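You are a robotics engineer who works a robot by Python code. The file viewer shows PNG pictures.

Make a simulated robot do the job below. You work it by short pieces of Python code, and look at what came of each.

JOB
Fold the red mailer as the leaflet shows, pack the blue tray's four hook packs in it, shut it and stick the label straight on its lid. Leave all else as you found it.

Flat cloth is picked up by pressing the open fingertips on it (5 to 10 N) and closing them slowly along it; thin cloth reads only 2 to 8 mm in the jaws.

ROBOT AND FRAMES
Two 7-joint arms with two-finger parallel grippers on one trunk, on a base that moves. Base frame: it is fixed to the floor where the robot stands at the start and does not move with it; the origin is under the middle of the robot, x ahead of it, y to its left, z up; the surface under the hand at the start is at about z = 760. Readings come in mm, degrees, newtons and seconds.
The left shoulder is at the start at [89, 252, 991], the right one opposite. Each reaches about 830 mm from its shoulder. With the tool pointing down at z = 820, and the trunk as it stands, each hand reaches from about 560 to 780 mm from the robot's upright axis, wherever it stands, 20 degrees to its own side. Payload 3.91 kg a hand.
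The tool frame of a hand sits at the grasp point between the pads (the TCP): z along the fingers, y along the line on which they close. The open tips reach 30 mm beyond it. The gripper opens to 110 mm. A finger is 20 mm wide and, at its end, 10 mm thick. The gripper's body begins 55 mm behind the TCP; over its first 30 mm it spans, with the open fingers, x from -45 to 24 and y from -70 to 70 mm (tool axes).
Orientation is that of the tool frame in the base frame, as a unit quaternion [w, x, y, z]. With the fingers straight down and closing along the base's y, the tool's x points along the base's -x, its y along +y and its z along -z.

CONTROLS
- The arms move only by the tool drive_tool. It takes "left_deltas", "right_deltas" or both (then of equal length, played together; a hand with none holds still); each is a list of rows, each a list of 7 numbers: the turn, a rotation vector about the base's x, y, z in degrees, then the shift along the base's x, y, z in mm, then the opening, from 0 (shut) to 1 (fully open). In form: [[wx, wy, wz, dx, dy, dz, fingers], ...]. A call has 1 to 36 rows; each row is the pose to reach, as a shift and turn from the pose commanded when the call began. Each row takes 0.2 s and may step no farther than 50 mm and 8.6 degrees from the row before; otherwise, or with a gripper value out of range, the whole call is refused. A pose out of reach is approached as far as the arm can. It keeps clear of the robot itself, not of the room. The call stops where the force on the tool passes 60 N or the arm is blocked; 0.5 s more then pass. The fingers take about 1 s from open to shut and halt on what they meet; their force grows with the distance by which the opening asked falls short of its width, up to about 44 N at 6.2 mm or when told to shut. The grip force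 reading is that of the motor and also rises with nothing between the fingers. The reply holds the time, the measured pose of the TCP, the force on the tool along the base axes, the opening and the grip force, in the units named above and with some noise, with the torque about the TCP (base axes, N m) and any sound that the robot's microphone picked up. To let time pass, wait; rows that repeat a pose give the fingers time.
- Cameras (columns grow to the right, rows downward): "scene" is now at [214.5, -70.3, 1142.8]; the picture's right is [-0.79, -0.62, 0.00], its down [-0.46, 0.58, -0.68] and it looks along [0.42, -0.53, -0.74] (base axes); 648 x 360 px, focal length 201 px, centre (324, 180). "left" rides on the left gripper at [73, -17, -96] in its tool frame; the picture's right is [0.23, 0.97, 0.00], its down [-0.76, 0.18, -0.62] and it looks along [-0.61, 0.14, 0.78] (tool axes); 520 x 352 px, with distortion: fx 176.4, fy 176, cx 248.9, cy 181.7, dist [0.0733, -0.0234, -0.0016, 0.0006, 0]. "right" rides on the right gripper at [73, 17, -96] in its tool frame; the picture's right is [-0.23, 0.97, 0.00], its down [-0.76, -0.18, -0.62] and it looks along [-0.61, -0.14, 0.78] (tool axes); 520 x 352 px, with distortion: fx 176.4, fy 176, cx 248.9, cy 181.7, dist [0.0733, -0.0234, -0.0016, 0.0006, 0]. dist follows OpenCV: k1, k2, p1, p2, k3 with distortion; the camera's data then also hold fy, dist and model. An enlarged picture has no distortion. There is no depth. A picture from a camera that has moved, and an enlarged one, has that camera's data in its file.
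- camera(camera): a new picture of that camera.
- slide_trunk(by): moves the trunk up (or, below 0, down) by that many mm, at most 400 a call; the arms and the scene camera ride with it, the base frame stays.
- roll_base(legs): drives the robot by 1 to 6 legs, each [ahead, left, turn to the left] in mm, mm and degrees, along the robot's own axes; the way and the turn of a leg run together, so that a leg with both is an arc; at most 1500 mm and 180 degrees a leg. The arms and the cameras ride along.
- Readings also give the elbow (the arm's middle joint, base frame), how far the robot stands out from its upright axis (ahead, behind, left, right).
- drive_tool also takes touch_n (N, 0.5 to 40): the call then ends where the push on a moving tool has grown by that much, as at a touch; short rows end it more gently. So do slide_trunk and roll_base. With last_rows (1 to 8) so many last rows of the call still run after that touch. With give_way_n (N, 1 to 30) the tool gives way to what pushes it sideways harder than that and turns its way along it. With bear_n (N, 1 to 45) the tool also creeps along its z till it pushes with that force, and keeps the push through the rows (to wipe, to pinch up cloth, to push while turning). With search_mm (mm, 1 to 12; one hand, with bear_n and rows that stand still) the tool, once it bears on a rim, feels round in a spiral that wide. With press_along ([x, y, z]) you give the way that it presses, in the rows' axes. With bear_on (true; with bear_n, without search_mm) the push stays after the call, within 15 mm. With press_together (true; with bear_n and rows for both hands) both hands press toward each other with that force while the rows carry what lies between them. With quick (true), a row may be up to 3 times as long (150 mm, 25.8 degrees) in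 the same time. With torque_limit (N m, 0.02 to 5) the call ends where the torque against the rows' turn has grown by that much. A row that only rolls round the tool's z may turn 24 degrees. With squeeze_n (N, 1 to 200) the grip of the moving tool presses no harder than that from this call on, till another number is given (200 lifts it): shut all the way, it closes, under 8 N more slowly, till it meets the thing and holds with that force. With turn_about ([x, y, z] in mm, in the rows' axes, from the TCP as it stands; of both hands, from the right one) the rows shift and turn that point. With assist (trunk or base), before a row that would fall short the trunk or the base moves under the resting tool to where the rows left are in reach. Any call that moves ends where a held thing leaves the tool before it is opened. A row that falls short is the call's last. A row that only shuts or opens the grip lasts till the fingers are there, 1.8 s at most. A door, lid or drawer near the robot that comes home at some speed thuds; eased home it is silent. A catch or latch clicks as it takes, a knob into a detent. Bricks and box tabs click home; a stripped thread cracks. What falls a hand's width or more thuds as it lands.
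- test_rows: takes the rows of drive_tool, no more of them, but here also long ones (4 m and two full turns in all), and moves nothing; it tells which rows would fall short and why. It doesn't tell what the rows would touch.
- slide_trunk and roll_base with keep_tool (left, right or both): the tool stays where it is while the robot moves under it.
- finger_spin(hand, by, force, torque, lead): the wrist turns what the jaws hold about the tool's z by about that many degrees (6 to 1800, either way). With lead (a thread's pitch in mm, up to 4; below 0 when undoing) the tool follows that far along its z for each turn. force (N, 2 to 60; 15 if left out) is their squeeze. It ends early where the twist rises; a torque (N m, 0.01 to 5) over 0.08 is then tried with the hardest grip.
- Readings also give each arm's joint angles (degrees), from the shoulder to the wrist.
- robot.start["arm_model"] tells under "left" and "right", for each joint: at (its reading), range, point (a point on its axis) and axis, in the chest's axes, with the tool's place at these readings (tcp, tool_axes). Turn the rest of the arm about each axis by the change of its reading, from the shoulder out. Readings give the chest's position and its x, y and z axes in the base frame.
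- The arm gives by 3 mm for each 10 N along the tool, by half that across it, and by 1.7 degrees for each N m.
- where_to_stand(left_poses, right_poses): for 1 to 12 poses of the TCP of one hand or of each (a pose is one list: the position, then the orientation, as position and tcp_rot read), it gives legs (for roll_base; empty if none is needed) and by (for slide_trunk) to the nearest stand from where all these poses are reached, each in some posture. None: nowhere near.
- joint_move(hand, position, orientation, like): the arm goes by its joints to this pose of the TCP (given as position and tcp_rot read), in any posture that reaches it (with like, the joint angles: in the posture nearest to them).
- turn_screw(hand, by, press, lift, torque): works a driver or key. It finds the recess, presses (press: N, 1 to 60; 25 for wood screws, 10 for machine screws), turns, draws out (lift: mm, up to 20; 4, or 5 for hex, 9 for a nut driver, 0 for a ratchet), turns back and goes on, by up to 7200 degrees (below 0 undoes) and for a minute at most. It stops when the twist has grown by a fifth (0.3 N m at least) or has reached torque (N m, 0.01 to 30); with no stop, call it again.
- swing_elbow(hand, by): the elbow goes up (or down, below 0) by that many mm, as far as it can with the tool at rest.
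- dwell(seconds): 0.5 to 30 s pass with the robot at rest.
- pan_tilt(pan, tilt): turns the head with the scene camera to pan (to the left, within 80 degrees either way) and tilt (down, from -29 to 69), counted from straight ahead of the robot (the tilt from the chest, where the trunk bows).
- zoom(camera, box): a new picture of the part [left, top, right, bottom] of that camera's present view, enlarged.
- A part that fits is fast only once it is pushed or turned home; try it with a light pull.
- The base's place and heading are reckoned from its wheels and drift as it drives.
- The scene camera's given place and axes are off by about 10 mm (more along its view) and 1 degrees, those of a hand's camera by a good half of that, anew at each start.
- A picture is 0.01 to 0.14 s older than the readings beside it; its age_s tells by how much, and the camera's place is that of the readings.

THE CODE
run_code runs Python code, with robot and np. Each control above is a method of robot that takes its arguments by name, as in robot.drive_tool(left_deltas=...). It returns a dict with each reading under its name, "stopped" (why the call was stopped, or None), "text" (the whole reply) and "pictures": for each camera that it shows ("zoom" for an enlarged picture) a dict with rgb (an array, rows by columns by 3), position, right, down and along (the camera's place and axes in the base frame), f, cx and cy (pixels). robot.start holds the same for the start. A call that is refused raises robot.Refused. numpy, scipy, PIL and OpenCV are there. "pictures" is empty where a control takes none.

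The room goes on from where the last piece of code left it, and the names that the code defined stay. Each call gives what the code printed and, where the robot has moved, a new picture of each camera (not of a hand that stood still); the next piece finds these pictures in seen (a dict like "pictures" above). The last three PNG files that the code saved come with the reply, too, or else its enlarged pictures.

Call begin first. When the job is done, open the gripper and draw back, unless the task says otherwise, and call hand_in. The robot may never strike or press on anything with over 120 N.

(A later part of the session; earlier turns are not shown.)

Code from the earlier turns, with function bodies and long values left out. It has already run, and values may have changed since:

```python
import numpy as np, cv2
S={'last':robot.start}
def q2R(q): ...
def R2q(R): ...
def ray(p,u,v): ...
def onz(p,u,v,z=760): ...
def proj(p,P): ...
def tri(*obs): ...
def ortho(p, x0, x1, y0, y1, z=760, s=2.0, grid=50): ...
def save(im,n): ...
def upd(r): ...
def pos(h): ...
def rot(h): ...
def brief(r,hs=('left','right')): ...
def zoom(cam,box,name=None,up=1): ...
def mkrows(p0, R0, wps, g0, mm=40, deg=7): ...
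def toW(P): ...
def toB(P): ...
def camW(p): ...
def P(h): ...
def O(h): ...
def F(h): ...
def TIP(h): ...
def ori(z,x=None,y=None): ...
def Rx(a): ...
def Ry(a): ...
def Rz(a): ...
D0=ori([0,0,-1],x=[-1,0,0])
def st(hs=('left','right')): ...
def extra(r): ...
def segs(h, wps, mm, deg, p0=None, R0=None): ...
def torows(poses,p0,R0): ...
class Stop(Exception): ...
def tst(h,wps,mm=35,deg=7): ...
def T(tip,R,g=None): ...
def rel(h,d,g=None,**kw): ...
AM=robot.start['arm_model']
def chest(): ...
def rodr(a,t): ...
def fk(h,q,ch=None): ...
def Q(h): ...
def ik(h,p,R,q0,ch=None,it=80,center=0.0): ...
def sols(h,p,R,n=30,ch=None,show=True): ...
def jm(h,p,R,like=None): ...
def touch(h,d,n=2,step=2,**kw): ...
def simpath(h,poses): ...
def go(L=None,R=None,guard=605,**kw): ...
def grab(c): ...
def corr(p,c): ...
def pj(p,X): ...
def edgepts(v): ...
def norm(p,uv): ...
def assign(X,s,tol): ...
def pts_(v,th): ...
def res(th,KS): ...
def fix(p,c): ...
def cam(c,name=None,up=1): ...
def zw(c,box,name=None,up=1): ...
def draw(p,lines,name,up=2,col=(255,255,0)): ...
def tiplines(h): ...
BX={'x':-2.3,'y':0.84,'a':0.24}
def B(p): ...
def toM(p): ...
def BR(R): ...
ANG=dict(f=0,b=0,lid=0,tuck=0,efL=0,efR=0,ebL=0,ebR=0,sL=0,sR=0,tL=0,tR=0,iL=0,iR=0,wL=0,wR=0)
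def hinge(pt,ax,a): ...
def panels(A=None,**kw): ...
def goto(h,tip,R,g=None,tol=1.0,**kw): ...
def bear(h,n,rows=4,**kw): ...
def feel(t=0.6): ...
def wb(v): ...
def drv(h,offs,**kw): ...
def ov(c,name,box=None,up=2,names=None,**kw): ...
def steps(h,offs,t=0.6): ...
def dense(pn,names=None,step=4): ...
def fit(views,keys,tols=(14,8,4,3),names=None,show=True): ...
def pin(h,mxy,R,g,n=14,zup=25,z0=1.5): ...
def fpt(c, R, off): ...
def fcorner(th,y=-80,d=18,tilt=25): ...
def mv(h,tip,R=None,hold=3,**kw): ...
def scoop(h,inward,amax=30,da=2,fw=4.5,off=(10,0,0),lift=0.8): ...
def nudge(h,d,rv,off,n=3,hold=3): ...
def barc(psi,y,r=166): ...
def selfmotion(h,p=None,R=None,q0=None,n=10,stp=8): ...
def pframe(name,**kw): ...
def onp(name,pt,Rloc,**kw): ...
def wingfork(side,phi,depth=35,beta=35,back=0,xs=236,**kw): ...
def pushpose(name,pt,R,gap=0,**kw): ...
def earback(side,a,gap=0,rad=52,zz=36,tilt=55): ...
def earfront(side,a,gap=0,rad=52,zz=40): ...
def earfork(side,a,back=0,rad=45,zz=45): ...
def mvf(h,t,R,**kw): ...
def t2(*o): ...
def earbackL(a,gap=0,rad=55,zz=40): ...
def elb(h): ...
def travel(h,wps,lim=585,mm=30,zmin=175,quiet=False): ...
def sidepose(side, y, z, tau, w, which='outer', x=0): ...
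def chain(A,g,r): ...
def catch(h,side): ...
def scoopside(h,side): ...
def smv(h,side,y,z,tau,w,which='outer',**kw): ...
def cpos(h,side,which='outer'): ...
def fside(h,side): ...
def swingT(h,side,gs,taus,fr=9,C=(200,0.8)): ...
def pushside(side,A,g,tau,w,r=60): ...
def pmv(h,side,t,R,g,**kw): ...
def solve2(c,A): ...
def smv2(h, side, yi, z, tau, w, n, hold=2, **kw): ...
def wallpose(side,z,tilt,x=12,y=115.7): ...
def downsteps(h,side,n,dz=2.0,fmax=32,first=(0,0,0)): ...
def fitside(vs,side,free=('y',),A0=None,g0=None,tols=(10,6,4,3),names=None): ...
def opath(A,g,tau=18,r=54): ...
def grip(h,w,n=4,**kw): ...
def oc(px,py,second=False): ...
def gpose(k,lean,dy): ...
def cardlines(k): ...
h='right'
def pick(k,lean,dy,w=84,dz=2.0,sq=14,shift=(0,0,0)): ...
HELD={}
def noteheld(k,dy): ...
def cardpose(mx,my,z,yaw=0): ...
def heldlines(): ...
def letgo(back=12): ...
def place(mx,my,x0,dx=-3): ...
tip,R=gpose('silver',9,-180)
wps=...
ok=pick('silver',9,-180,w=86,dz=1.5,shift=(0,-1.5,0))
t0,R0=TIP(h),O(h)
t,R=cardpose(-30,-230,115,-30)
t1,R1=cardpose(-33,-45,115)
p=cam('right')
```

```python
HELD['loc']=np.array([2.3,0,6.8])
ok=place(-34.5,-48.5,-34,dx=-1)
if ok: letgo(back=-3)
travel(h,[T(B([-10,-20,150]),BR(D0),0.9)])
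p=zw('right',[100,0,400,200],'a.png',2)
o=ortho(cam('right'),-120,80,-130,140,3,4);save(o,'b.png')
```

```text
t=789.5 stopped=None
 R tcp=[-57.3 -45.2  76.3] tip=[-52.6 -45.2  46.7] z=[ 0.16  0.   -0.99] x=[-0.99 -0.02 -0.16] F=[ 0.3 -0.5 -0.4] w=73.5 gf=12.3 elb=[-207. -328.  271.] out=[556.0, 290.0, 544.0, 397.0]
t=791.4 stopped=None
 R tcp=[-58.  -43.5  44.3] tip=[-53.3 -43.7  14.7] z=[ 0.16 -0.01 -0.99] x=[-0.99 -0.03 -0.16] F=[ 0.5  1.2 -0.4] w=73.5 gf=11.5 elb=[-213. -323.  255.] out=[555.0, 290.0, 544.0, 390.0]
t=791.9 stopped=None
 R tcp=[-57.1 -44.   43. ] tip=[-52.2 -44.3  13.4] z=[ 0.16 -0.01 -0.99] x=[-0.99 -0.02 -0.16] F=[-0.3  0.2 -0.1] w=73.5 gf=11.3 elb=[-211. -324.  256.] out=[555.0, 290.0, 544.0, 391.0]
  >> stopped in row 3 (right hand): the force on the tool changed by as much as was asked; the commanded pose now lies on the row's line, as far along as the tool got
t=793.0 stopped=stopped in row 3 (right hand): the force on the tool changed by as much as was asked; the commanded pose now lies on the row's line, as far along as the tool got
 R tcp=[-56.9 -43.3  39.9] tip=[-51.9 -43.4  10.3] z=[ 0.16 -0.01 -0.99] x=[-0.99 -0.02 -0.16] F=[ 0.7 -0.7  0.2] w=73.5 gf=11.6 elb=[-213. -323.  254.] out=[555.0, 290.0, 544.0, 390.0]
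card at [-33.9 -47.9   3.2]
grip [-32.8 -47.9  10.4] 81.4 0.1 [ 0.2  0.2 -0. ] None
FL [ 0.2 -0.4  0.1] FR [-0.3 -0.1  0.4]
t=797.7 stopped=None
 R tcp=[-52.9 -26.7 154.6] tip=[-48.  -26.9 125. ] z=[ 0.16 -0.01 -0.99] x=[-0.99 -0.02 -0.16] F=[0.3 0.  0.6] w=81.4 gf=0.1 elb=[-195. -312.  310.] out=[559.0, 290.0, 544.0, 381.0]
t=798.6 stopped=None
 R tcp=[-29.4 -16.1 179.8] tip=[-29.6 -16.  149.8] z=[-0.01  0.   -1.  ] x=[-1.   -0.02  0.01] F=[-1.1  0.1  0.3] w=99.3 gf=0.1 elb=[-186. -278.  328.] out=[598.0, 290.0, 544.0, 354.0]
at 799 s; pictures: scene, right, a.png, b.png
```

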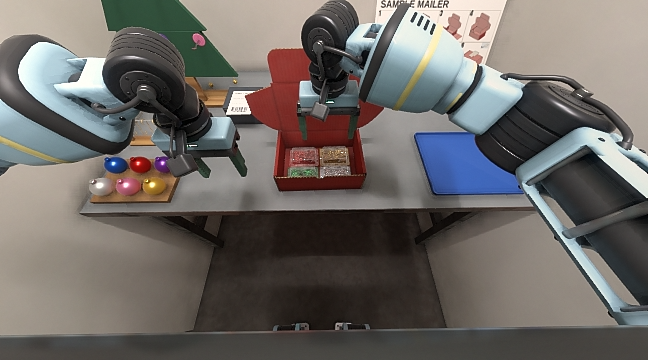

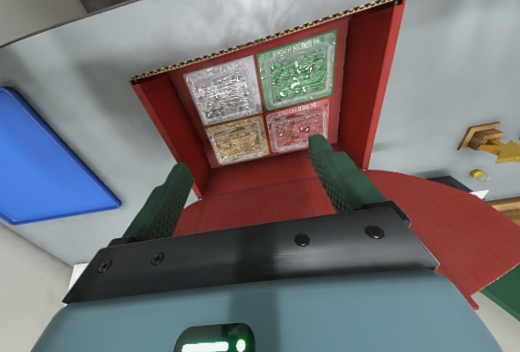

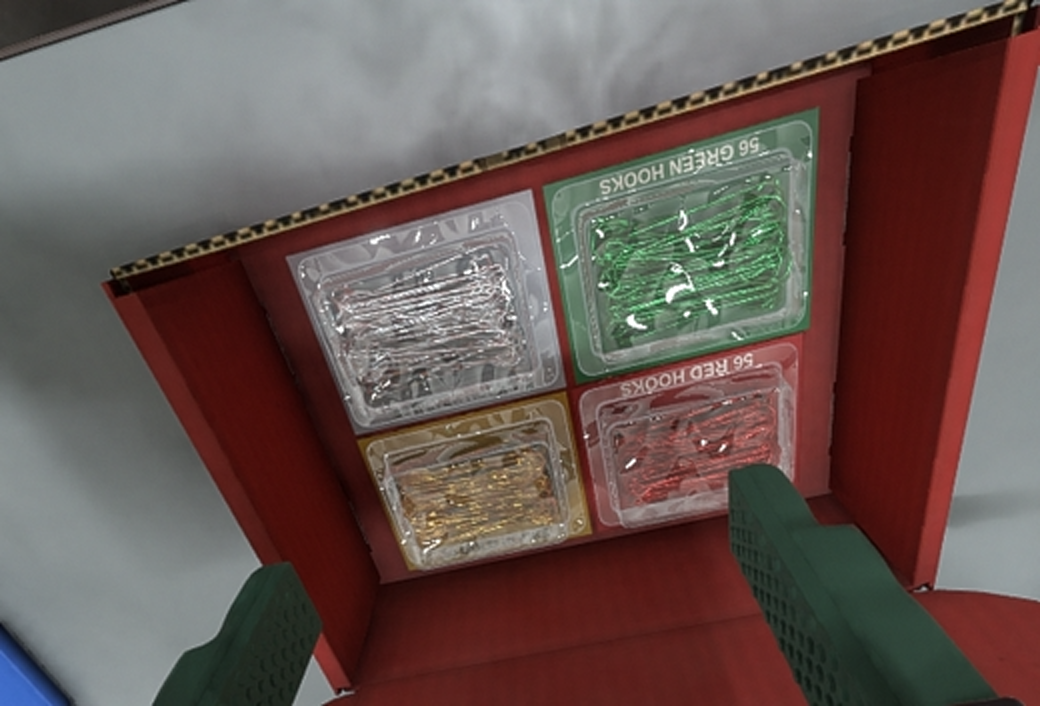

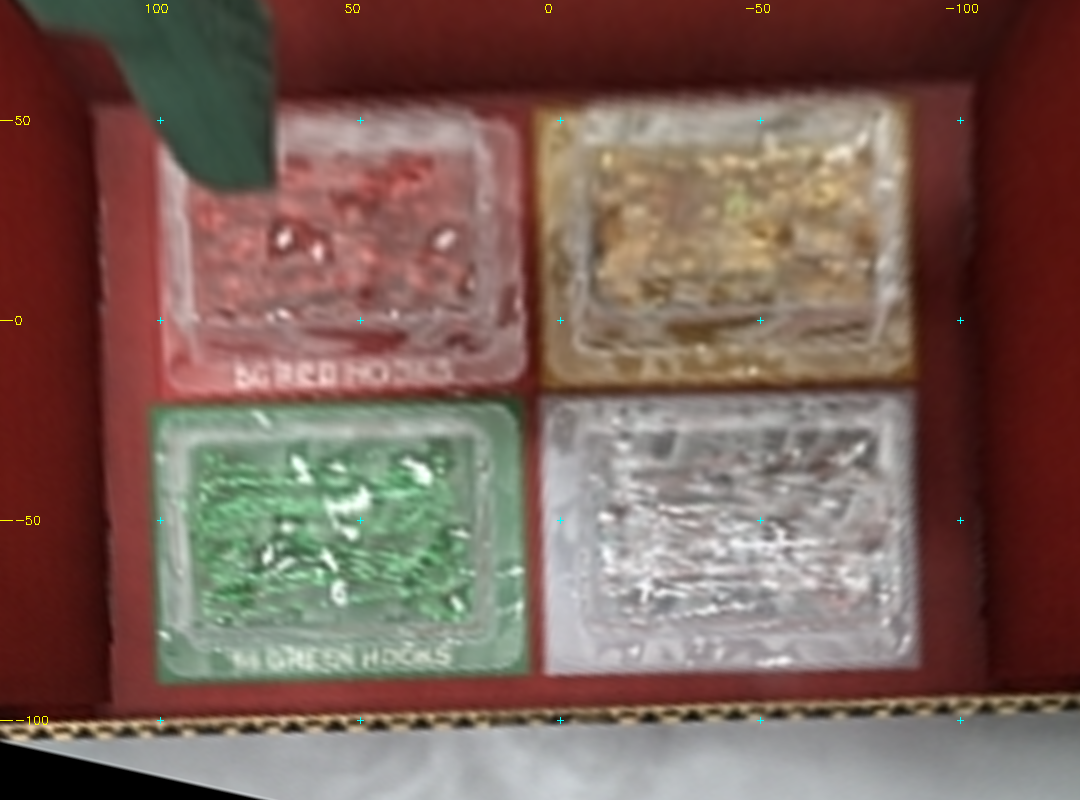

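```python
def tuckfork(psi,r=38,y=-62,gam=35,back=0,**kw):
    b=np.radians(gam);Rl=ori([-np.cos(b),np.sin(b),0],x=[0,1,0])
    tip,R=onp('tuck',[312+r,y,0],Rl,tuck=psi,**kw)
    return tip-back*R.apply([0,0,1]),R
def simseq(h,poses,ch=None,q=None,show=True):
    q=Q(h) if q is None else q;ch=chest() if ch is None else ch;p0,R0=P(h),O(h)
    for lab,(t,R) in poses:
        mm_=99;er=0;mx=0
        for p,Rr,g in segs(h,[T(t,R)],25,6,p0,R0):
            q,e,m,el=ik(h,p,Rr,q,ch,it=25);mm_=min(mm_,m);er=max(er,e);mx=max(mx,abs(el[1])+72)
        p0,R0=T(t,R)[:2];pts=fk(h,q,ch)[2]
        if show: print(' ',lab,'q',np.round(q),'m',round(mm_),'e',round(er),'out',round(mx),'elb',np.round(el),'wr',np.round(pts[5]))
print(AM['right']['range'])
for gam in(20,45):
    print('gam',gam)
    simseq('right',[('pre',(np.array([-40,-200,300]),Rz(-60)*D0))]+[('in',tuckfork(0,gam=gam,back=60))]+[(ps,tuckfork(ps,gam=gam)) for ps in(0,30,60,85,103)]+[('out',tuckfork(68,gam=gam,back=60))])
for hh,sd in(('right','R'),('left','L')):
    s=1 if sd=='L' else -1;print(hh)
    wf=lambda ph,lid=0,back=0:wingfork(sd,ph,depth=40,beta=45,xs=248,back=back,lid=lid)
    simseq(hh,[('pre',(np.array([-20,s*230,230]),Rz(s*70)*D0)),('in',wf(0,0,65))]+[(ph,wf(ph)) for ph in(0,30,60,95)]+[(('t',l),wf(95,l)) for l in(15,30,45)]+[('out',wf(90,40,55))])
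```

```text
[[-66.0, 170.0], [-23.0, 147.0], [-147.0, 147.0], [2.0, 144.0], [-164.0, 164.0], [-115.0, 115.0], [-172.0, 172.0]]
gam 20
  pre q [117.  34. -66.  89. -90. 114. -65.] m 0 e 0 out 484 elb [-224. -412.  392.] wr [ -40. -200.  520.]
  in q [120.  13. -62.  52. -89. 102. -50.] m 2 e 0 out 469 elb [-186. -296.  413.] wr [  57. -151.  535.]
  0 q [115.  13. -63.  56. -92.  97. -48.] m 15 e 0 out 369 elb [-184. -296.  380.] wr [  57. -130.  478.]
  30 q [ 108.   29.  -66.   97. -113.   78.  -33.] m 22 e 0 out 456 elb [-212. -384.  342.] wr [ -65. -133.  445.]
  60 q [  97.   37.  -72.  119. -153.   66.  -19.] m 11 e 0 out 496 elb [-244. -424.  293.] wr [-154. -135.  355.]
  85 q [  49.   16.  -34.  123. -164.   52.  -60.] m 0 e 127 out 500 elb [-368. -324.   88.] wr [-193. -138.  261.]
  103 q [  32.   -8.  -14.  112. -155.   19. -123.] m 0 e 10 out 269 elb [-455. -197.   54.] wr [-179. -136.  177.]
  out q [  54.   11.  -26.  133. -164.   82.  -65.] m 0 e 75 out 370 elb [-341. -298.   98.] wr [-221. -158.  345.]
gam 45
  pre q [117.  34. -66.  89. -90. 114. -65.] m 0 e 0 out 484 elb [-224. -412.  392.] wr [ -40. -200.  520.]
  in q [108.  24. -52.  61. -77.  91. -54.] m 3 e 0 out 479 elb [-202. -362.  350.] wr [  60. -253.  470.]
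  0 q [104.  21. -53.  63. -80.  85. -53.] m 26 e 0 out 429 elb [-199. -345.  327.] wr [  60. -210.  427.]
  30 q [ 94.  34. -53.  94. -96.  63. -54.] m 34 e 0 out 485 elb [-240. -413.  284.] wr [ -37. -213.  401.]
  60 q [  81.   41.  -53.  111. -122.   40.  -57.] m 33 e 0 out 520 elb [-287. -448.  238.] wr [-107. -215.  329.]
  85 q [  67.   40.  -50.  113. -147.   20.  -64.] m 17 e 0 out 522 elb [-327. -445.  185.] wr [-132. -215.  249.]
  103 q [  59.   36.  -47.  106. -160.    2.  -72.] m 4 e 0 out 512 elb [-348. -427.  151.] wr [-127. -215.  189.]
  out q [  75.   53.  -51.  122. -127.   32.  -56.] m 8 e 0 out 570 elb [-337. -498.  247.] wr [-157. -258.  321.]
right
  pre q [109.  37. -66.  89. -97. 109. -61.] m 6 e 0 out 501 elb [-235. -429.  352.] wr [ -20. -230.  450.]
  in q [ 97.  33. -49.  62. -77.  89. -68.] m 8 e 0 out 501 elb [-234. -410.  299.] wr [  58. -341.  371.]
  0 q [ 93.  29. -51.  63. -80.  83. -67.] m 28 e 0 out 476 elb [-231. -390.  274.] wr [  58. -296.  325.]
  30 q [ 85.  42. -53.  95. -98.  62. -22.] m 37 e 0 out 524 elb [-281. -452.  253.] wr [ -40. -272.  323.]
  60 q [  82.   40.  -56.  112. -134.   67.   30.] m 30 e 0 out 529 elb [-285. -445.  238.] wr [-113. -202.  321.]
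  95 q [  82.   24.  -60.  111. -161.   97.   65.] m 3 e 0 out 506 elb [-246. -358.  213.] wr [-142.  -88.  320.]
  ('t', 15) q [ 110.   30. -105.  120. -164.   88.  105.] m 0 e 11 out 465 elb [-214. -388.  336.] wr [-197.  -89.  260.]
  ('t', 30) q [ 133.    3. -146.  120. -164.   93.  154.] m 0 e 11 out 423 elb [-188. -248.  449.] wr [-236.  -87.  190.]
  ('t', 45) q [ 124.   -6. -146.  113. -164.  110.  163.] m 0 e 63 out 302 elb [-185. -198.  393.] wr [-262.  -45.  136.]
  out q [ 127.   -6. -146.  126. -164.  114.  162.] m 0 e 64 out 270 elb [-187. -196.  414.] wr [-314.  -66.  164.]
left
  pre q [112.  37. -70.  88. -95. 107. -60.] m 8 e 0 out 545 elb [-234.  436.  364.] wr [-20. 230. 450.]
  in q [ 97.  38. -53.  68. -74.  85. -64.] m 11 e 0 out 515 elb [-247.  441.  302.] wr [ 41. 355. 371.]
  0 q [ 93.  34. -56.  68. -77.  78. -63.] m 33 e 0 out 506 elb [-241.  420.  279.] wr [ 43. 309. 325.]
  30 q [ 88.  46. -59.  98. -98.  57. -16.] m 42 e 0 out 547 elb [-288.  475.  270.] wr [-54. 281. 323.]
  60 q [  85.   43.  -62.  114. -136.   66.   37.] m 28 e 0 out 550 elb [-284.  463.  255.] wr [-124.  207.  321.]
  95 q [  86.   25.  -65.  112. -159.   99.   72.] m 5 e 0 out 524 elb [-239.  372.  230.] wr [-146.   92.  321.]
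  ('t', 15) q [ 110.   29. -105.  120. -164.   92.  107.] m 0 e 7 out 469 elb [-212.  390.  335.] wr [-202.   91.  260.]
  ('t', 30) q [ 130.    5. -144.  120. -164.   97.  150.] m 0 e 6 out 430 elb [-186.  267.  435.] wr [-240.   90.  188.]
  ('t', 45) q [ 122.   -5. -146.  112. -164.  112.  162.] m 0 e 48 out 313 elb [-184.  209.  385.] wr [-263.   55.  130.]
  out q [ 125.   -6. -146.  125. -164.  114.  161.] m 0 e 51 out 282 elb [-185.  206.  404.] wr [-316.   74.  158.]
at 799 s; pictures: none, as the robot has not moved
```

```python
import datetime;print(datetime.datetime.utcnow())
from matplotlib.path import Path as _MP
def panelpts(step=4,names=None,**kw):
    pn=panels(**kw);out={}
    for k,v in pn.items():
        if names and k not in names: continue
        v=np.array(v);o=v[0];e1=v[1]-o;e1/=np.linalg.norm(e1);n=np.cross(e1,v[-2]-o);n/=np.linalg.norm(n);e2=np.cross(n,e1)
        uv=np.stack([(v-o)@e1,(v-o)@e2],1);U,V=np.meshgrid(np.arange(uv[:,0].min(),uv[:,0].max(),step),np.arange(uv[:,1].min(),uv[:,1].max(),step))
        g=np.stack([U.ravel(),V.ravel()],1);g=g[_MP(uv).contains_points(g)]
        ed=np.vstack([np.linspace(a,b,max(2,int(np.linalg.norm(a-b)/2))) for a,b in zip(v[:-1],v[1:])])
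        out[k]=np.vstack([o+g[:,:1]*e1+g[:,1:]*e2,ed])
    return out
def handboxes(h,w):
    cy=17 if h=='right' else -17
    return {'f+':((-10,10),(w/2,w/2+10),(-30,0)),'f-':((-10,10),(-w/2-10,-w/2),(-30,0)),'F+':((-13,13),(w/2,w/2+17),(-85,-30)),'F-':((-13,13),(-w/2-17,-w/2),(-85,-30)),
    'palm':((-45,24),(-70,70),(-115,-85)),'body':((-60,35),(-70,70),(-160,-115)),'cam':((55,93),(cy-19,cy+19),(-148,-108)),'brk':((30,75),(cy-12,cy+12),(-180,-135)),'wrist':((-52,52),(-52,52),(-300,-160))}
def clear(h,tip,R,w,top=4,**kw):
    res=[]
    for k,X in panelpts(**kw).items():
        L=R.inv().apply(X-tip)
        for b,rg in handboxes(h,w).items():
            rg=np.array(rg);d=np.maximum(rg[:,0]-L,L-rg[:,1]);dd=np.where((d>0).any(1),np.linalg.norm(np.maximum(d,0),axis=1),d.max(1))
            res.append((round(float(dd.min())-1.1,1),b,k))
    return sorted(res)[:top]
ANG.update(b=91,lid=-1,wR=-5,wL=0,tuck=0)
for ps,l in((0,0),(50,-6),(102,-12)):
    print(ps,clear('right',*tuckfork(ps,gam=50,lid=l),4.5,top=8,tuck=ps,lid=l)[4:],clear('left',*wallpose('L',45,30,x=-15,y=114.5),9,top=30,tuck=ps,lid=l,names=['tuck','lid','wL','f'])[:3])
simseq('right',[('pre',(np.array([-40,-200,270]),Rz(-50)*Rx(25)*D0))]+[('in',tuckfork(0,gam=50,back=60))]+[(ps,tuckfork(ps,gam=50,lid=-12*ps/102)) for ps in(0,30,60,85,102)]+[('out',tuckfork(68,gam=50,back=60))])
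```

```text
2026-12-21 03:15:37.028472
Traceback (most recent call last):
  File "code143", line 2, in <module>
    from matplotlib.path import Path as _MP
ModuleNotFoundError: No module named 'matplotlib'
at 799 s; pictures: none, as the robot has not moved
```

```python
def panelpts(step=4,names=None,**kw):
    pn=panels(**kw);out={}
    for k,v in pn.items():
        if names and k not in names: continue
        v=np.array(v);o=v[0];e1=v[1]-o;e1/=np.linalg.norm(e1);n=np.cross(e1,v[-2]-o);n/=np.linalg.norm(n);e2=np.cross(n,e1)
        uv=np.stack([(v-o)@e1,(v-o)@e2],1);U,V=np.meshgrid(np.arange(uv[:,0].min(),uv[:,0].max(),step),np.arange(uv[:,1].min(),uv[:,1].max(),step))
        g=np.stack([U.ravel(),V.ravel()],1);ct=uv[:-1].astype('f4')
        g=g[[cv2.pointPolygonTest(ct,(float(a),float(b)),False)>=0 for a,b in g]]
        ed=np.vstack([np.linspace(a,b,max(2,int(np.linalg.norm(a-b)/2))) for a,b in zip(v[:-1],v[1:])])
        out[k]=np.vstack([o+g[:,:1]*e1+g[:,1:]*e2,ed])
    return out
def handboxes(h,w):
    cy=17 if h=='right' else -17
    return {'f+':((-10,10),(w/2,w/2+10),(-30,0)),'f-':((-10,10),(-w/2-10,-w/2),(-30,0)),'F+':((-13,13),(w/2,w/2+17),(-85,-30)),'F-':((-13,13),(-w/2-17,-w/2),(-85,-30)),
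    'palm':((-45,24),(-70,70),(-115,-85)),'body':((-60,35),(-70,70),(-160,-115)),'cam':((55,93),(cy-19,cy+19),(-148,-108)),'brk':((30,75),(cy-12,cy+12),(-180,-135)),'wrist':((-52,52),(-52,52),(-300,-160))}
def clear(h,tip,R,w,top=4,**kw):
    res=[]
    for k,X in panelpts(**kw).items():
        L=R.inv().apply(X-tip)
        for b,rg in handboxes(h,w).items():
            rg=np.array(rg);d=np.maximum(rg[:,0]-L,L-rg[:,1]);dd=np.where((d>0).any(1),np.linalg.norm(np.maximum(d,0),axis=1),d.max(1))
            res.append((round(float(dd.min())-1.1,1),b,k))
    return sorted(res)[:top]
ANG.update(b=91,lid=-1,wR=-5,wL=0,tuck=0)
for ps,l in((0,0),(50,-6),(102,-12)):
    print(ps,clear('right',*tuckfork(ps,gam=50,lid=l),4.5,top=8,tuck=ps,lid=l)[4:],clear('left',*wallpose('L',45,30,x=-15,y=114.5),9,top=30,tuck=ps,lid=l,names=['tuck','lid','wL','f'])[:3])
simseq('right',[('pre',(np.array([-40,-200,270]),Rz(-50)*Rx(25)*D0))]+[('in',tuckfork(0,gam=50,back=60))]+[(ps,tuckfork(ps,gam=50,lid=-12*ps/102)) for ps in(0,30,60,85,102)]+[('out',tuckfork(68,gam=50,back=60))])
```

```text
0 [(29.3, 'f+', 'lid'), (29.3, 'f-', 'lid'), (38.8, 'palm', 'tuck'), (46.3, 'F+', 'lid')] [(25.0, 'F-', 'f'), (25.2, 'F+', 'f'), (25.5, 'palm', 'f')]
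50 [(29.3, 'f+', 'lid'), (29.3, 'f-', 'lid'), (38.8, 'palm', 'tuck'), (46.3, 'F+', 'lid')] [(25.0, 'F-', 'f'), (25.2, 'F+', 'f'), (25.5, 'palm', 'f')]
102 [(26.0, 'f-', 'lid'), (29.1, 'f+', 'lid'), (38.8, 'palm', 'tuck'), (41.2, 'F-', 'lid')] [(25.0, 'F-', 'f'), (25.2, 'F+', 'f'), (25.5, 'palm', 'f')]
  pre q [103.  49. -56. 111. -98.  92. -73.] m 16 e 0 out 554 elb [-280. -482.  338.] wr [-111. -260.  469.]
  in q [105.  25. -48.  60. -75.  90. -56.] m 23 e 0 out 545 elb [-205. -366.  336.] wr [  64. -269.  452.]
  0 q [101.  22. -50.  64. -78.  83. -55.] m 28 e 0 out 434 elb [-205. -352.  311.] wr [  57. -223.  413.]
  30 q [ 92.  31. -49.  88. -90.  65. -61.] m 36 e 0 out 473 elb [-237. -401.  274.] wr [ -13. -225.  393.]
  60 q [  82.   37.  -48.  102. -105.   45.  -71.] m 42 e 0 out 501 elb [-274. -429.  234.] wr [ -66. -227.  339.]
  85 q [  73.   38.  -49.  104. -113.   26.  -86.] m 40 e 0 out 508 elb [-302. -436.  202.] wr [ -87. -227.  275.]
  102 q [  74.   40.  -58.  101. -104.    6. -107.] m 41 e 0 out 516 elb [-305. -444.  207.] wr [ -87. -227.  228.]
  out q [  67.   48.  -39.  118. -110.   36.  -77.] m 26 e 0 out 554 elb [-342. -482.  213.] wr [-138. -274.  315.]
at 799 s; pictures: none, as the robot has not moved
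```

```python
travel('right',[T([-50,-120,190],Rz(-20)*D0,0.4),T([-40,-200,270],Rz(-50)*Rx(25)*D0,0.3),T(*tuckfork(0,gam=50,back=65),0.3)])
travel('left',[T(*wallpose('L',130,20,x=-25,y=114.5),0.27),T(*wallpose('L',100,30,x=-25,y=114.5),0.27)])
vs=[zw('scene',[230,30,420,225]),cam('left'),cam('right')]
fit(vs,['x','y','a','b','lid','wR','wL','tuck'],names=['f','b','lid','tuck','wL','wR'],tols=(6,4,3))
pn=panels();draw(vs[0],list(pn.values()),'a.png',2);draw(vs[1],list(pn.values()),'b.png',2);draw(vs[2],[pn[k] for k in('lid','tuck','wR')],'c.png',2)
```

```text
t=805.2 stopped=None
 R tcp=[  59.7 -127.9  334.5] tip=[  59.2 -104.9  315.3] z=[-0.02  0.77 -0.64] x=[-0.01  0.64  0.77] F=[-0.6  0.   0.1] w=33.4 gf=0.0 elb=[-206. -382.  355.] out=[695.0, 290.0, 544.0, 463.0]
t=807.2 stopped=None
 L tcp=[-65.5 120.2 127. ] tip=[-50.4 120.5 101.1] z=[ 0.51  0.01 -0.86] x=[-0.86 -0.03 -0.51] F=[ 0.  -0.1 -0.3] w=29.0 gf=0.0 elb=[-235.  421.  286.] out=[694.0, 290.0, 478.0, 464.0]
{'x': -19.7, 'y': 4.6, 'a': 1.7, 'b': 92.2, 'lid': -0.8, 'wR': -6.2, 'wL': -5.7, 'tuck': -3.4} n 1049 med 0.59
at 807 s; pictures: scene, right, left, a.png, b.png, c.png
```

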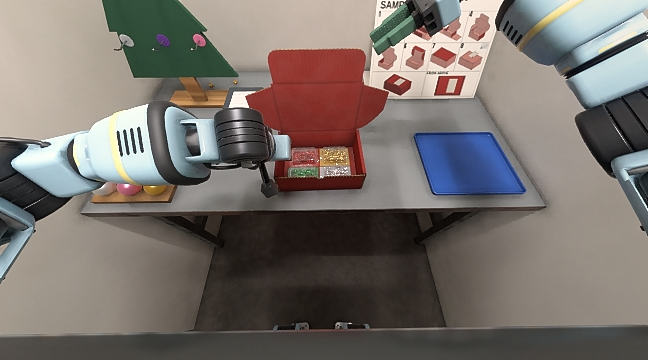

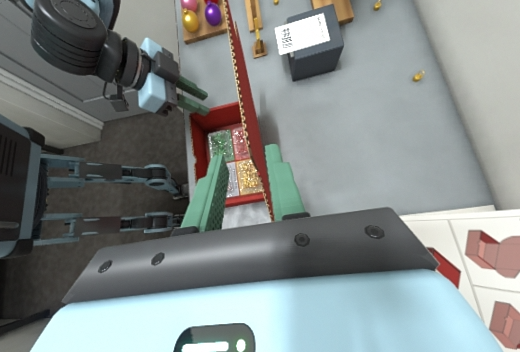

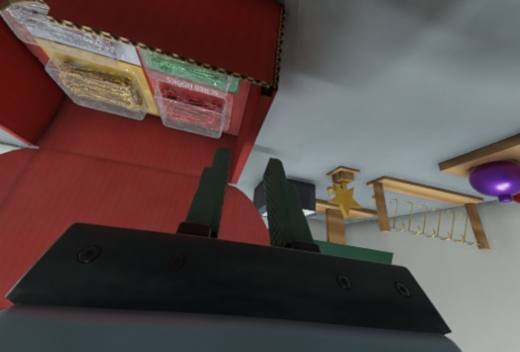

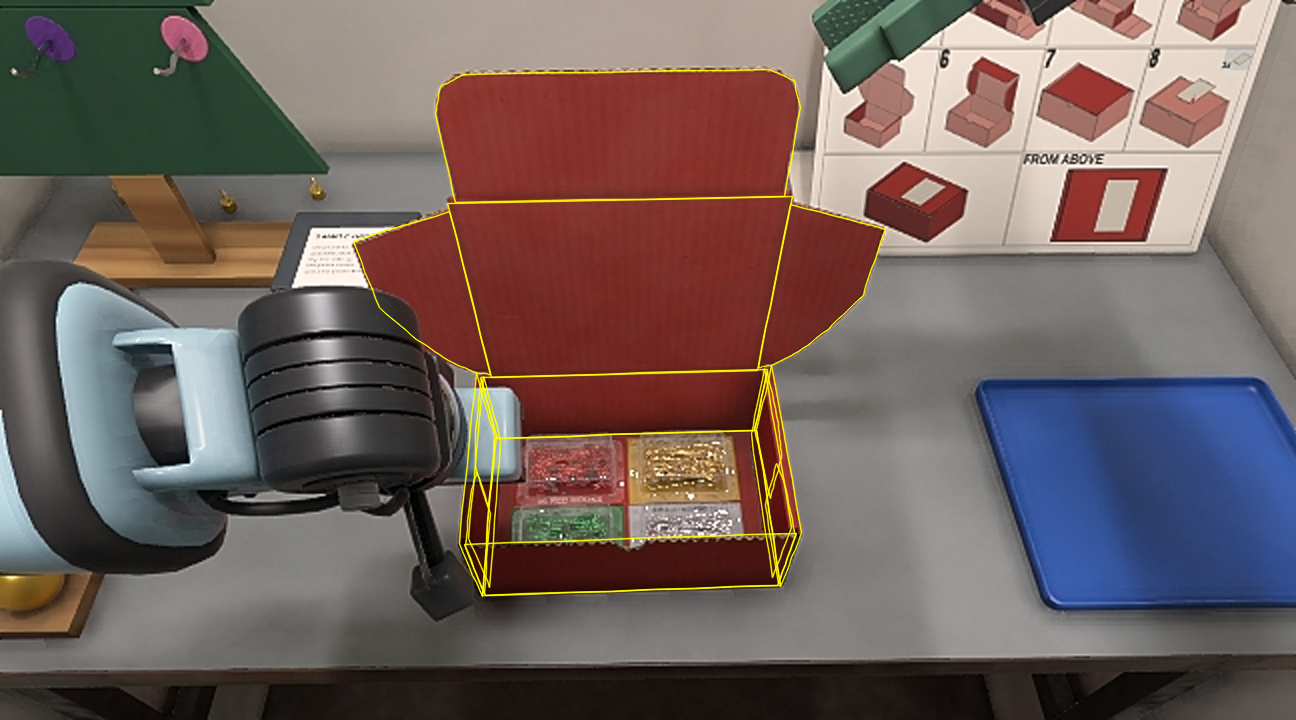

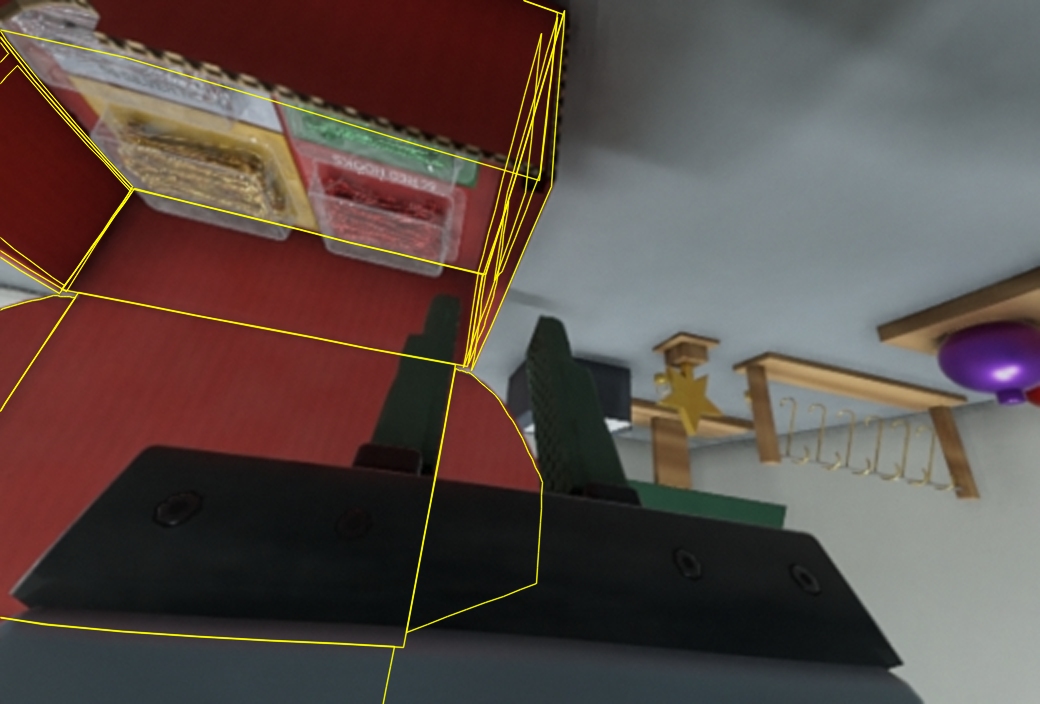

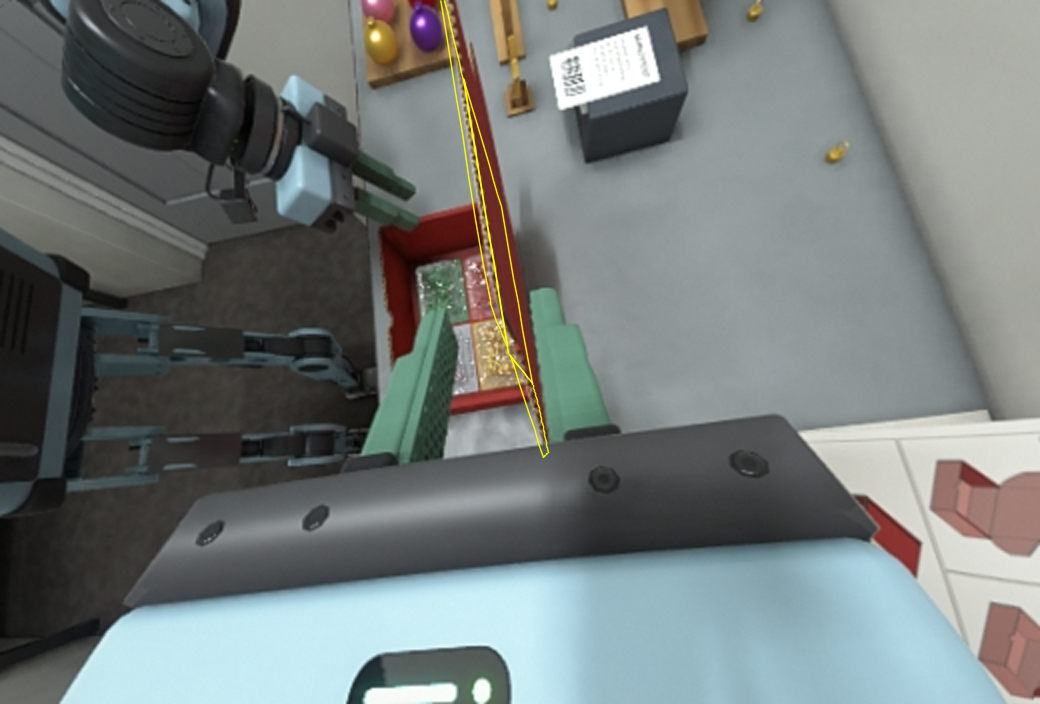

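```python
BX.update(x=-20.0,y=5.0,a=1.55);ANG.update(b=91.2,lid=-1,tuck=-0.5,wL=0,wR=-5)
goto('left',*wallpose('L',48,30,x=-15,y=114.6),0.27,mm=12)
grip('left',7.5,n=5,squeeze_n=18)
h='right'
goto(h,*tuckfork(-0.5,gam=50),0.3,mm=12)
grip(h,4.2,n=5)
p=cam('right','a.png',2)
```

```text
t=809.0 stopped=None
 L tcp=[-53.5 118.6  74.8] tip=[-38.6 119.1  48.8] z=[ 0.5   0.02 -0.87] x=[-0.87 -0.02 -0.5 ] F=[ 0.7 -0.8  0.1] w=29.0 gf=0.1 elb=[-242.  412.  264.] out=[694.0, 290.0, 467.0, 464.0]
grip [-15.5 114.6  48.7] 9.0 20.4 [-0.  -0.3  0. ] None
t=813.3 stopped=None
 R tcp=[ 58.1 -78.  290.3] tip=[ 57.4 -55.2 270.8] z=[-0.02  0.76 -0.65] x=[-0.02  0.65  0.76] F=[-0.3  0.1  0.2] w=33.4 gf=0.0 elb=[-201. -358.  331.] out=[695.0, 290.0, 467.0, 441.0]
grip [ 75.8 -62.3 270.6] 3.4 0.0 [-0.2  0.1  0.1] None
at 816 s; pictures: scene, right, left, a.png
```

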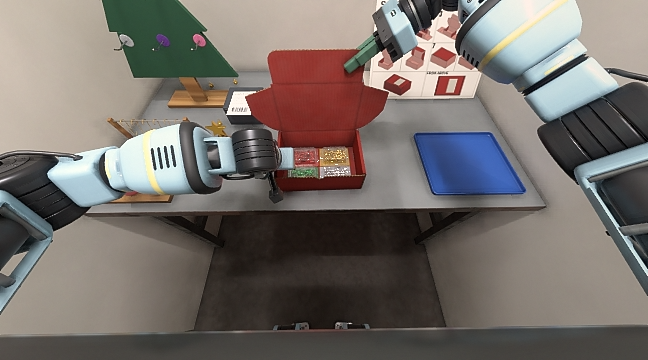

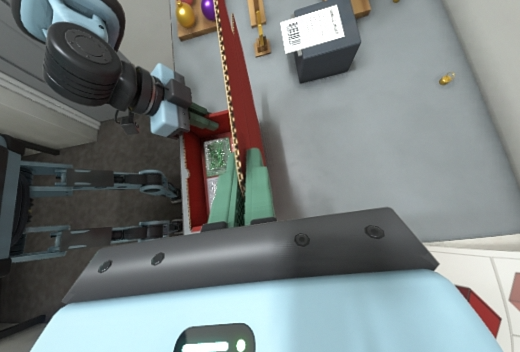

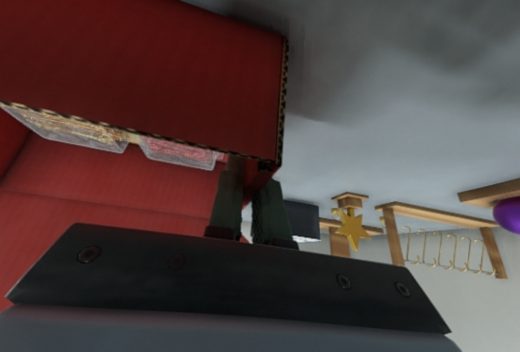

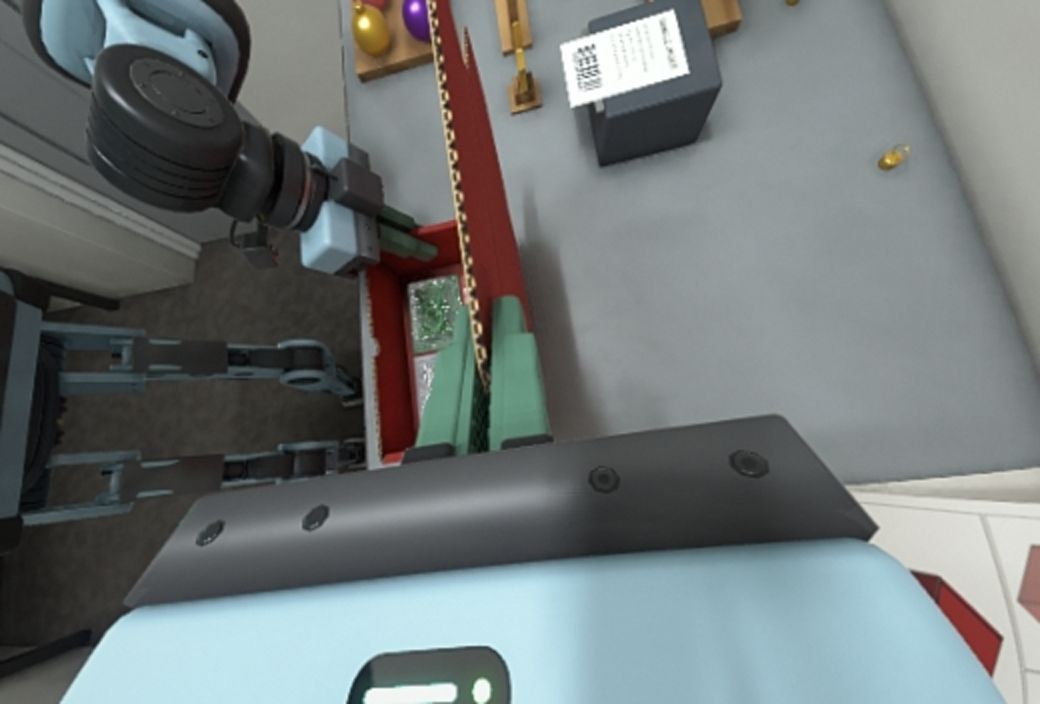

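```python
for ps in(10,20,32,44,56):
    print(ps,end=' ');r=mvf(h,*tuckfork(ps,gam=50,lid=-1-10*ps/102),mm=5,deg=3,hold=2)
    if r is not None and np.linalg.norm(F(h))>15: break
ANG.update(tuck=ps-3,lid=-1-10*ps/102)
vs=[zw('scene',[230,30,420,225]),cam('left')]
fit(vs,['lid','tuck'],names=['lid','tuck','wL','wR'],tols=(8,5,3))
pn=panels();draw(vs[0],[pn[k] for k in('lid','tuck','wR','wL','f')],'a.png',2)
```

```text
10 tip [ 56.1 -54.7 271.7] F [-0.5  0.3 -0.1] other [ 0.6 -0.7  0.3] None
20 tip [ 49.9 -55.7 270.4] F [-1.   0.4 -0.1] other [ 0.9 -0.6  0.4] None
32 tip [ 49.  -56.3 268. ] F [-1.4 -1.1  2.7] other [ 1.1  0.7 -0.2] None
44 tip [ 45.6 -54.5 264.6] F [-1.4 -1.6  3.6] other [1.7 1.4 0.3] None
56 tip [ 43.9 -54.5 256.9] F [-1.3 -0.2  4.3] other [1.4 0.7 0.2] None
{'lid': -3.9, 'tuck': 52.3} n 271 med 0.51
at 823 s; pictures: scene, right, a.png
```

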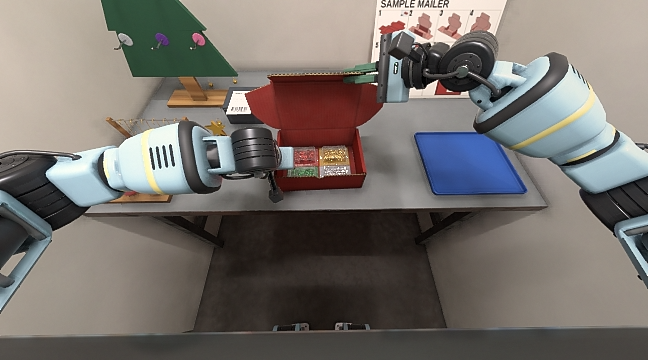

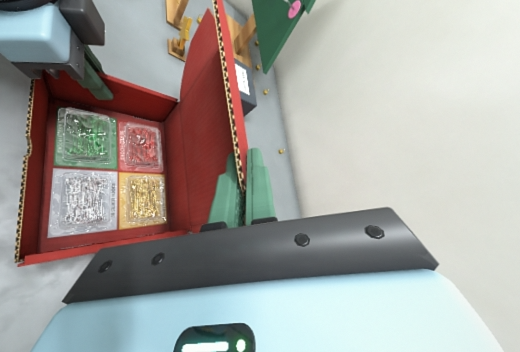

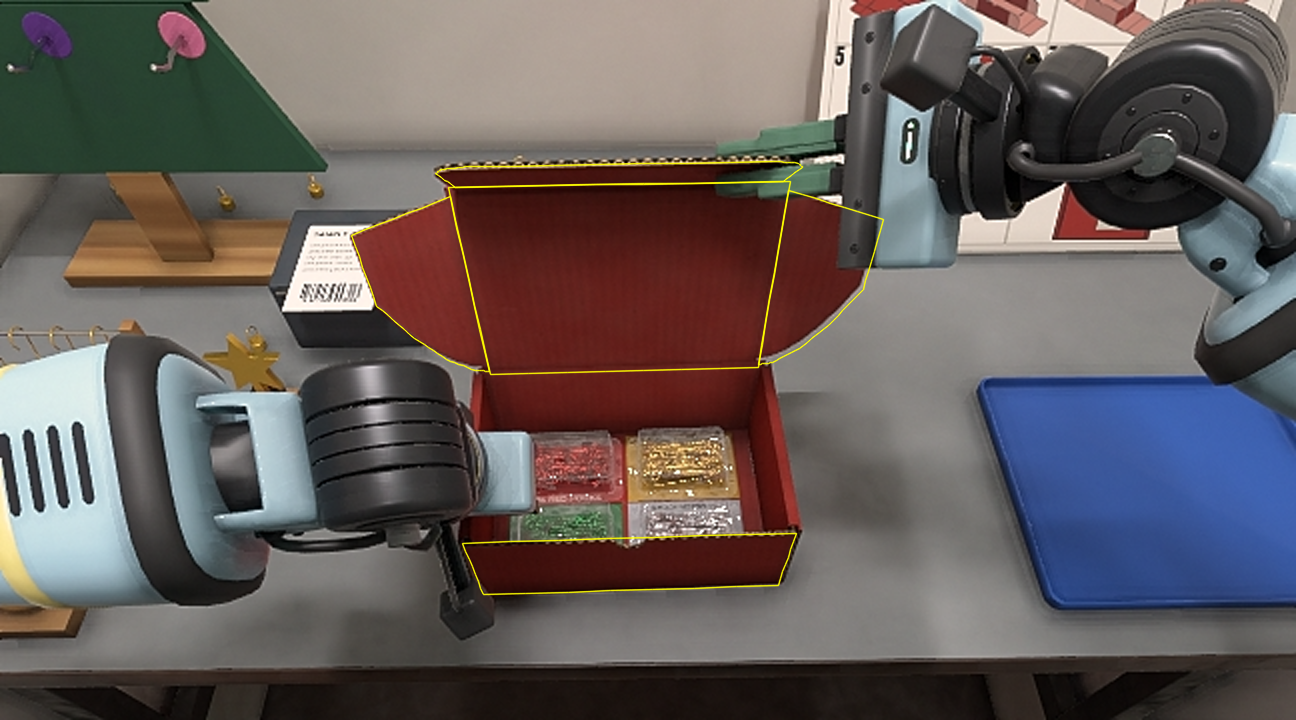

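```python
for ps in(68,80,92,104):
    print(ps,end=' ');r=mvf(h,*tuckfork(ps,gam=50,lid=-1-8*ps/102),mm=5,deg=3,hold=2)
    if r is not None and np.linalg.norm(F(h))>15: break
ANG.update(tuck=ps-4,lid=-1-6*ps/102);print(Q(h))
vs=[zw('scene',[230,30,420,225]),cam('left')]
fit(vs,['b','lid','tuck'],names=['b','lid','tuck','wL','wR'],tols=(8,5,3))
pn=panels();draw(vs[0],[pn[k] for k in('b','lid','tuck','wR','wL','f')],'a.png',2)
```

```text
68 tip [ 40.8 -55.5 251.8] F [-1.3  1.3  3. ] other [0.3 0.8 0.3] None
80   >> stopped in row 2 (right hand): the held thing left the tool; the commanded pose is now the measured one
tip [ 40.4 -55.6 251.7] F [-1.   0.5  1.2] other [-0.1  0.4  0.3] stopped in row 2 (right hand): the held thing left the tool; the commanded pose is now the measured one
  >> stopped in row 5 (right hand): the held thing left the tool; the commanded pose is now the measured one
tip [ 38.1 -55.  244.4] F [-0.2 -0.3  1.3] other [ 0.7 -0.1  0.3] stopped in row 5 (right hand): the held thing left the tool; the commanded pose is now the measured one
tip [ 37.7 -55.  244.3] F [-1.1  0.1  1.9] other [ 0.5 -0.2  0.2] None
92   >> stopped in row 4 (right hand): the held thing left the tool; the commanded pose is now the measured one
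tip [ 38.5 -54.8 241. ] F [-0.8 -0.2  1.8] other [ 0.2 -1.6  0.6] stopped in row 4 (right hand): the held thing left the tool; the commanded pose is now the measured one
tip [ 38.9 -54.2 237.5] F [-0.9  0.5  2.8] other [ 0.4 -0.  -0.1] None
104 tip [ 43.3 -56.1 230.5] F [-1.   2.4  6.2] other [ 1.2 -1.3  0.6] None
[  76.3   42.2  -64.   101.1 -125.8   -2.6  -87.8]
{'b': 89.6, 'lid': -3.0, 'tuck': 79.3} n 428 med 0.72
at 830 s; pictures: scene, right, a.png
```

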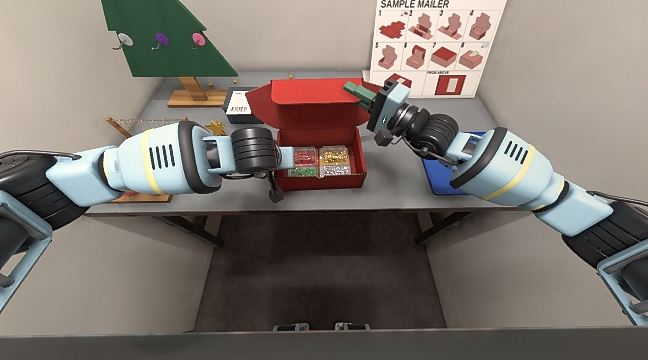

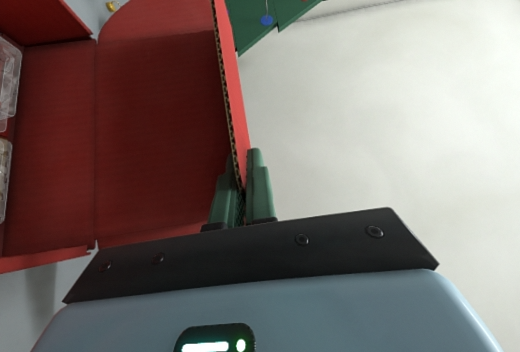

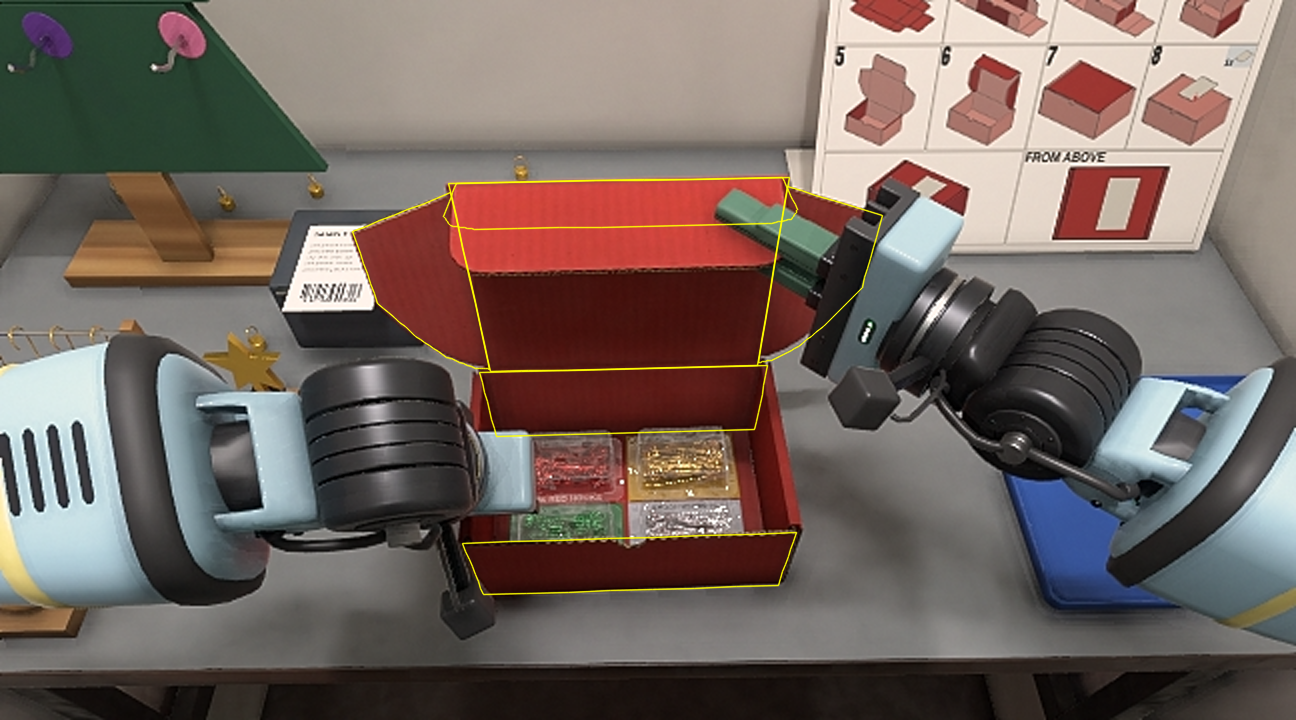

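```python
ANG.update(b=90.5)
for ps in(90,78,66):
    print(ps,end=' ');r=mvf(h,*tuckfork(ps,gam=50,lid=-1-4*(ps-66)/38),mm=6,deg=4,hold=2)
grip(h,24)
goto(h,*tuckfork(66,gam=50,lid=-1,back=70),24/110,mm=12)
ANG.update(tuck=64,lid=-1)
vs=[zw('scene',[230,30,420,225]),cam('right')]
fit(vs,['b','lid','tuck'],names=['b','lid','tuck','wL','wR'],tols=(8,5,3))
pn=panels();draw(vs[0],[pn[k] for k in('b','lid','tuck','wR','wL','f')],'a.png',2);draw(vs[1],[pn[k] for k in('b','lid','tuck','wR','wL','f')],'b.png',2)
```

```text
90 tip [ 32. -56. 234.] F [-0.1  1.3  4.2] other [ 0.8 -0.7 -0.3] None
78 tip [ 28.3 -56.2 240.1] F [ 0.5 -0.3  1.7] other [ 0.5  0.3 -0.1] None
66 tip [ 24.9 -56.3 250.6] F [ 0.2 -0.1  0.7] other [ 0.1 -0.5 -0.1] None
grip [ 43.2 -62.4 250.2] 23.8 0.0 [ 0.2  0.1 -0. ] None
t=836.8 stopped=None
 R tcp=[ -29.7 -133.6  275.1] tip=[ -12.9 -110.1  267. ] z=[ 0.56  0.78 -0.27] x=[-0.72  0.62  0.31] F=[0.4 1.  0.6] w=23.8 gf=0.0 elb=[-338. -502.  252.] out=[581.0, 291.0, 468.0, 586.0]
{'b': 89.4, 'lid': -2.0, 'tuck': 64.4} n 622 med 0.96
at 837 s; pictures: scene, right, a.png, b.png
```

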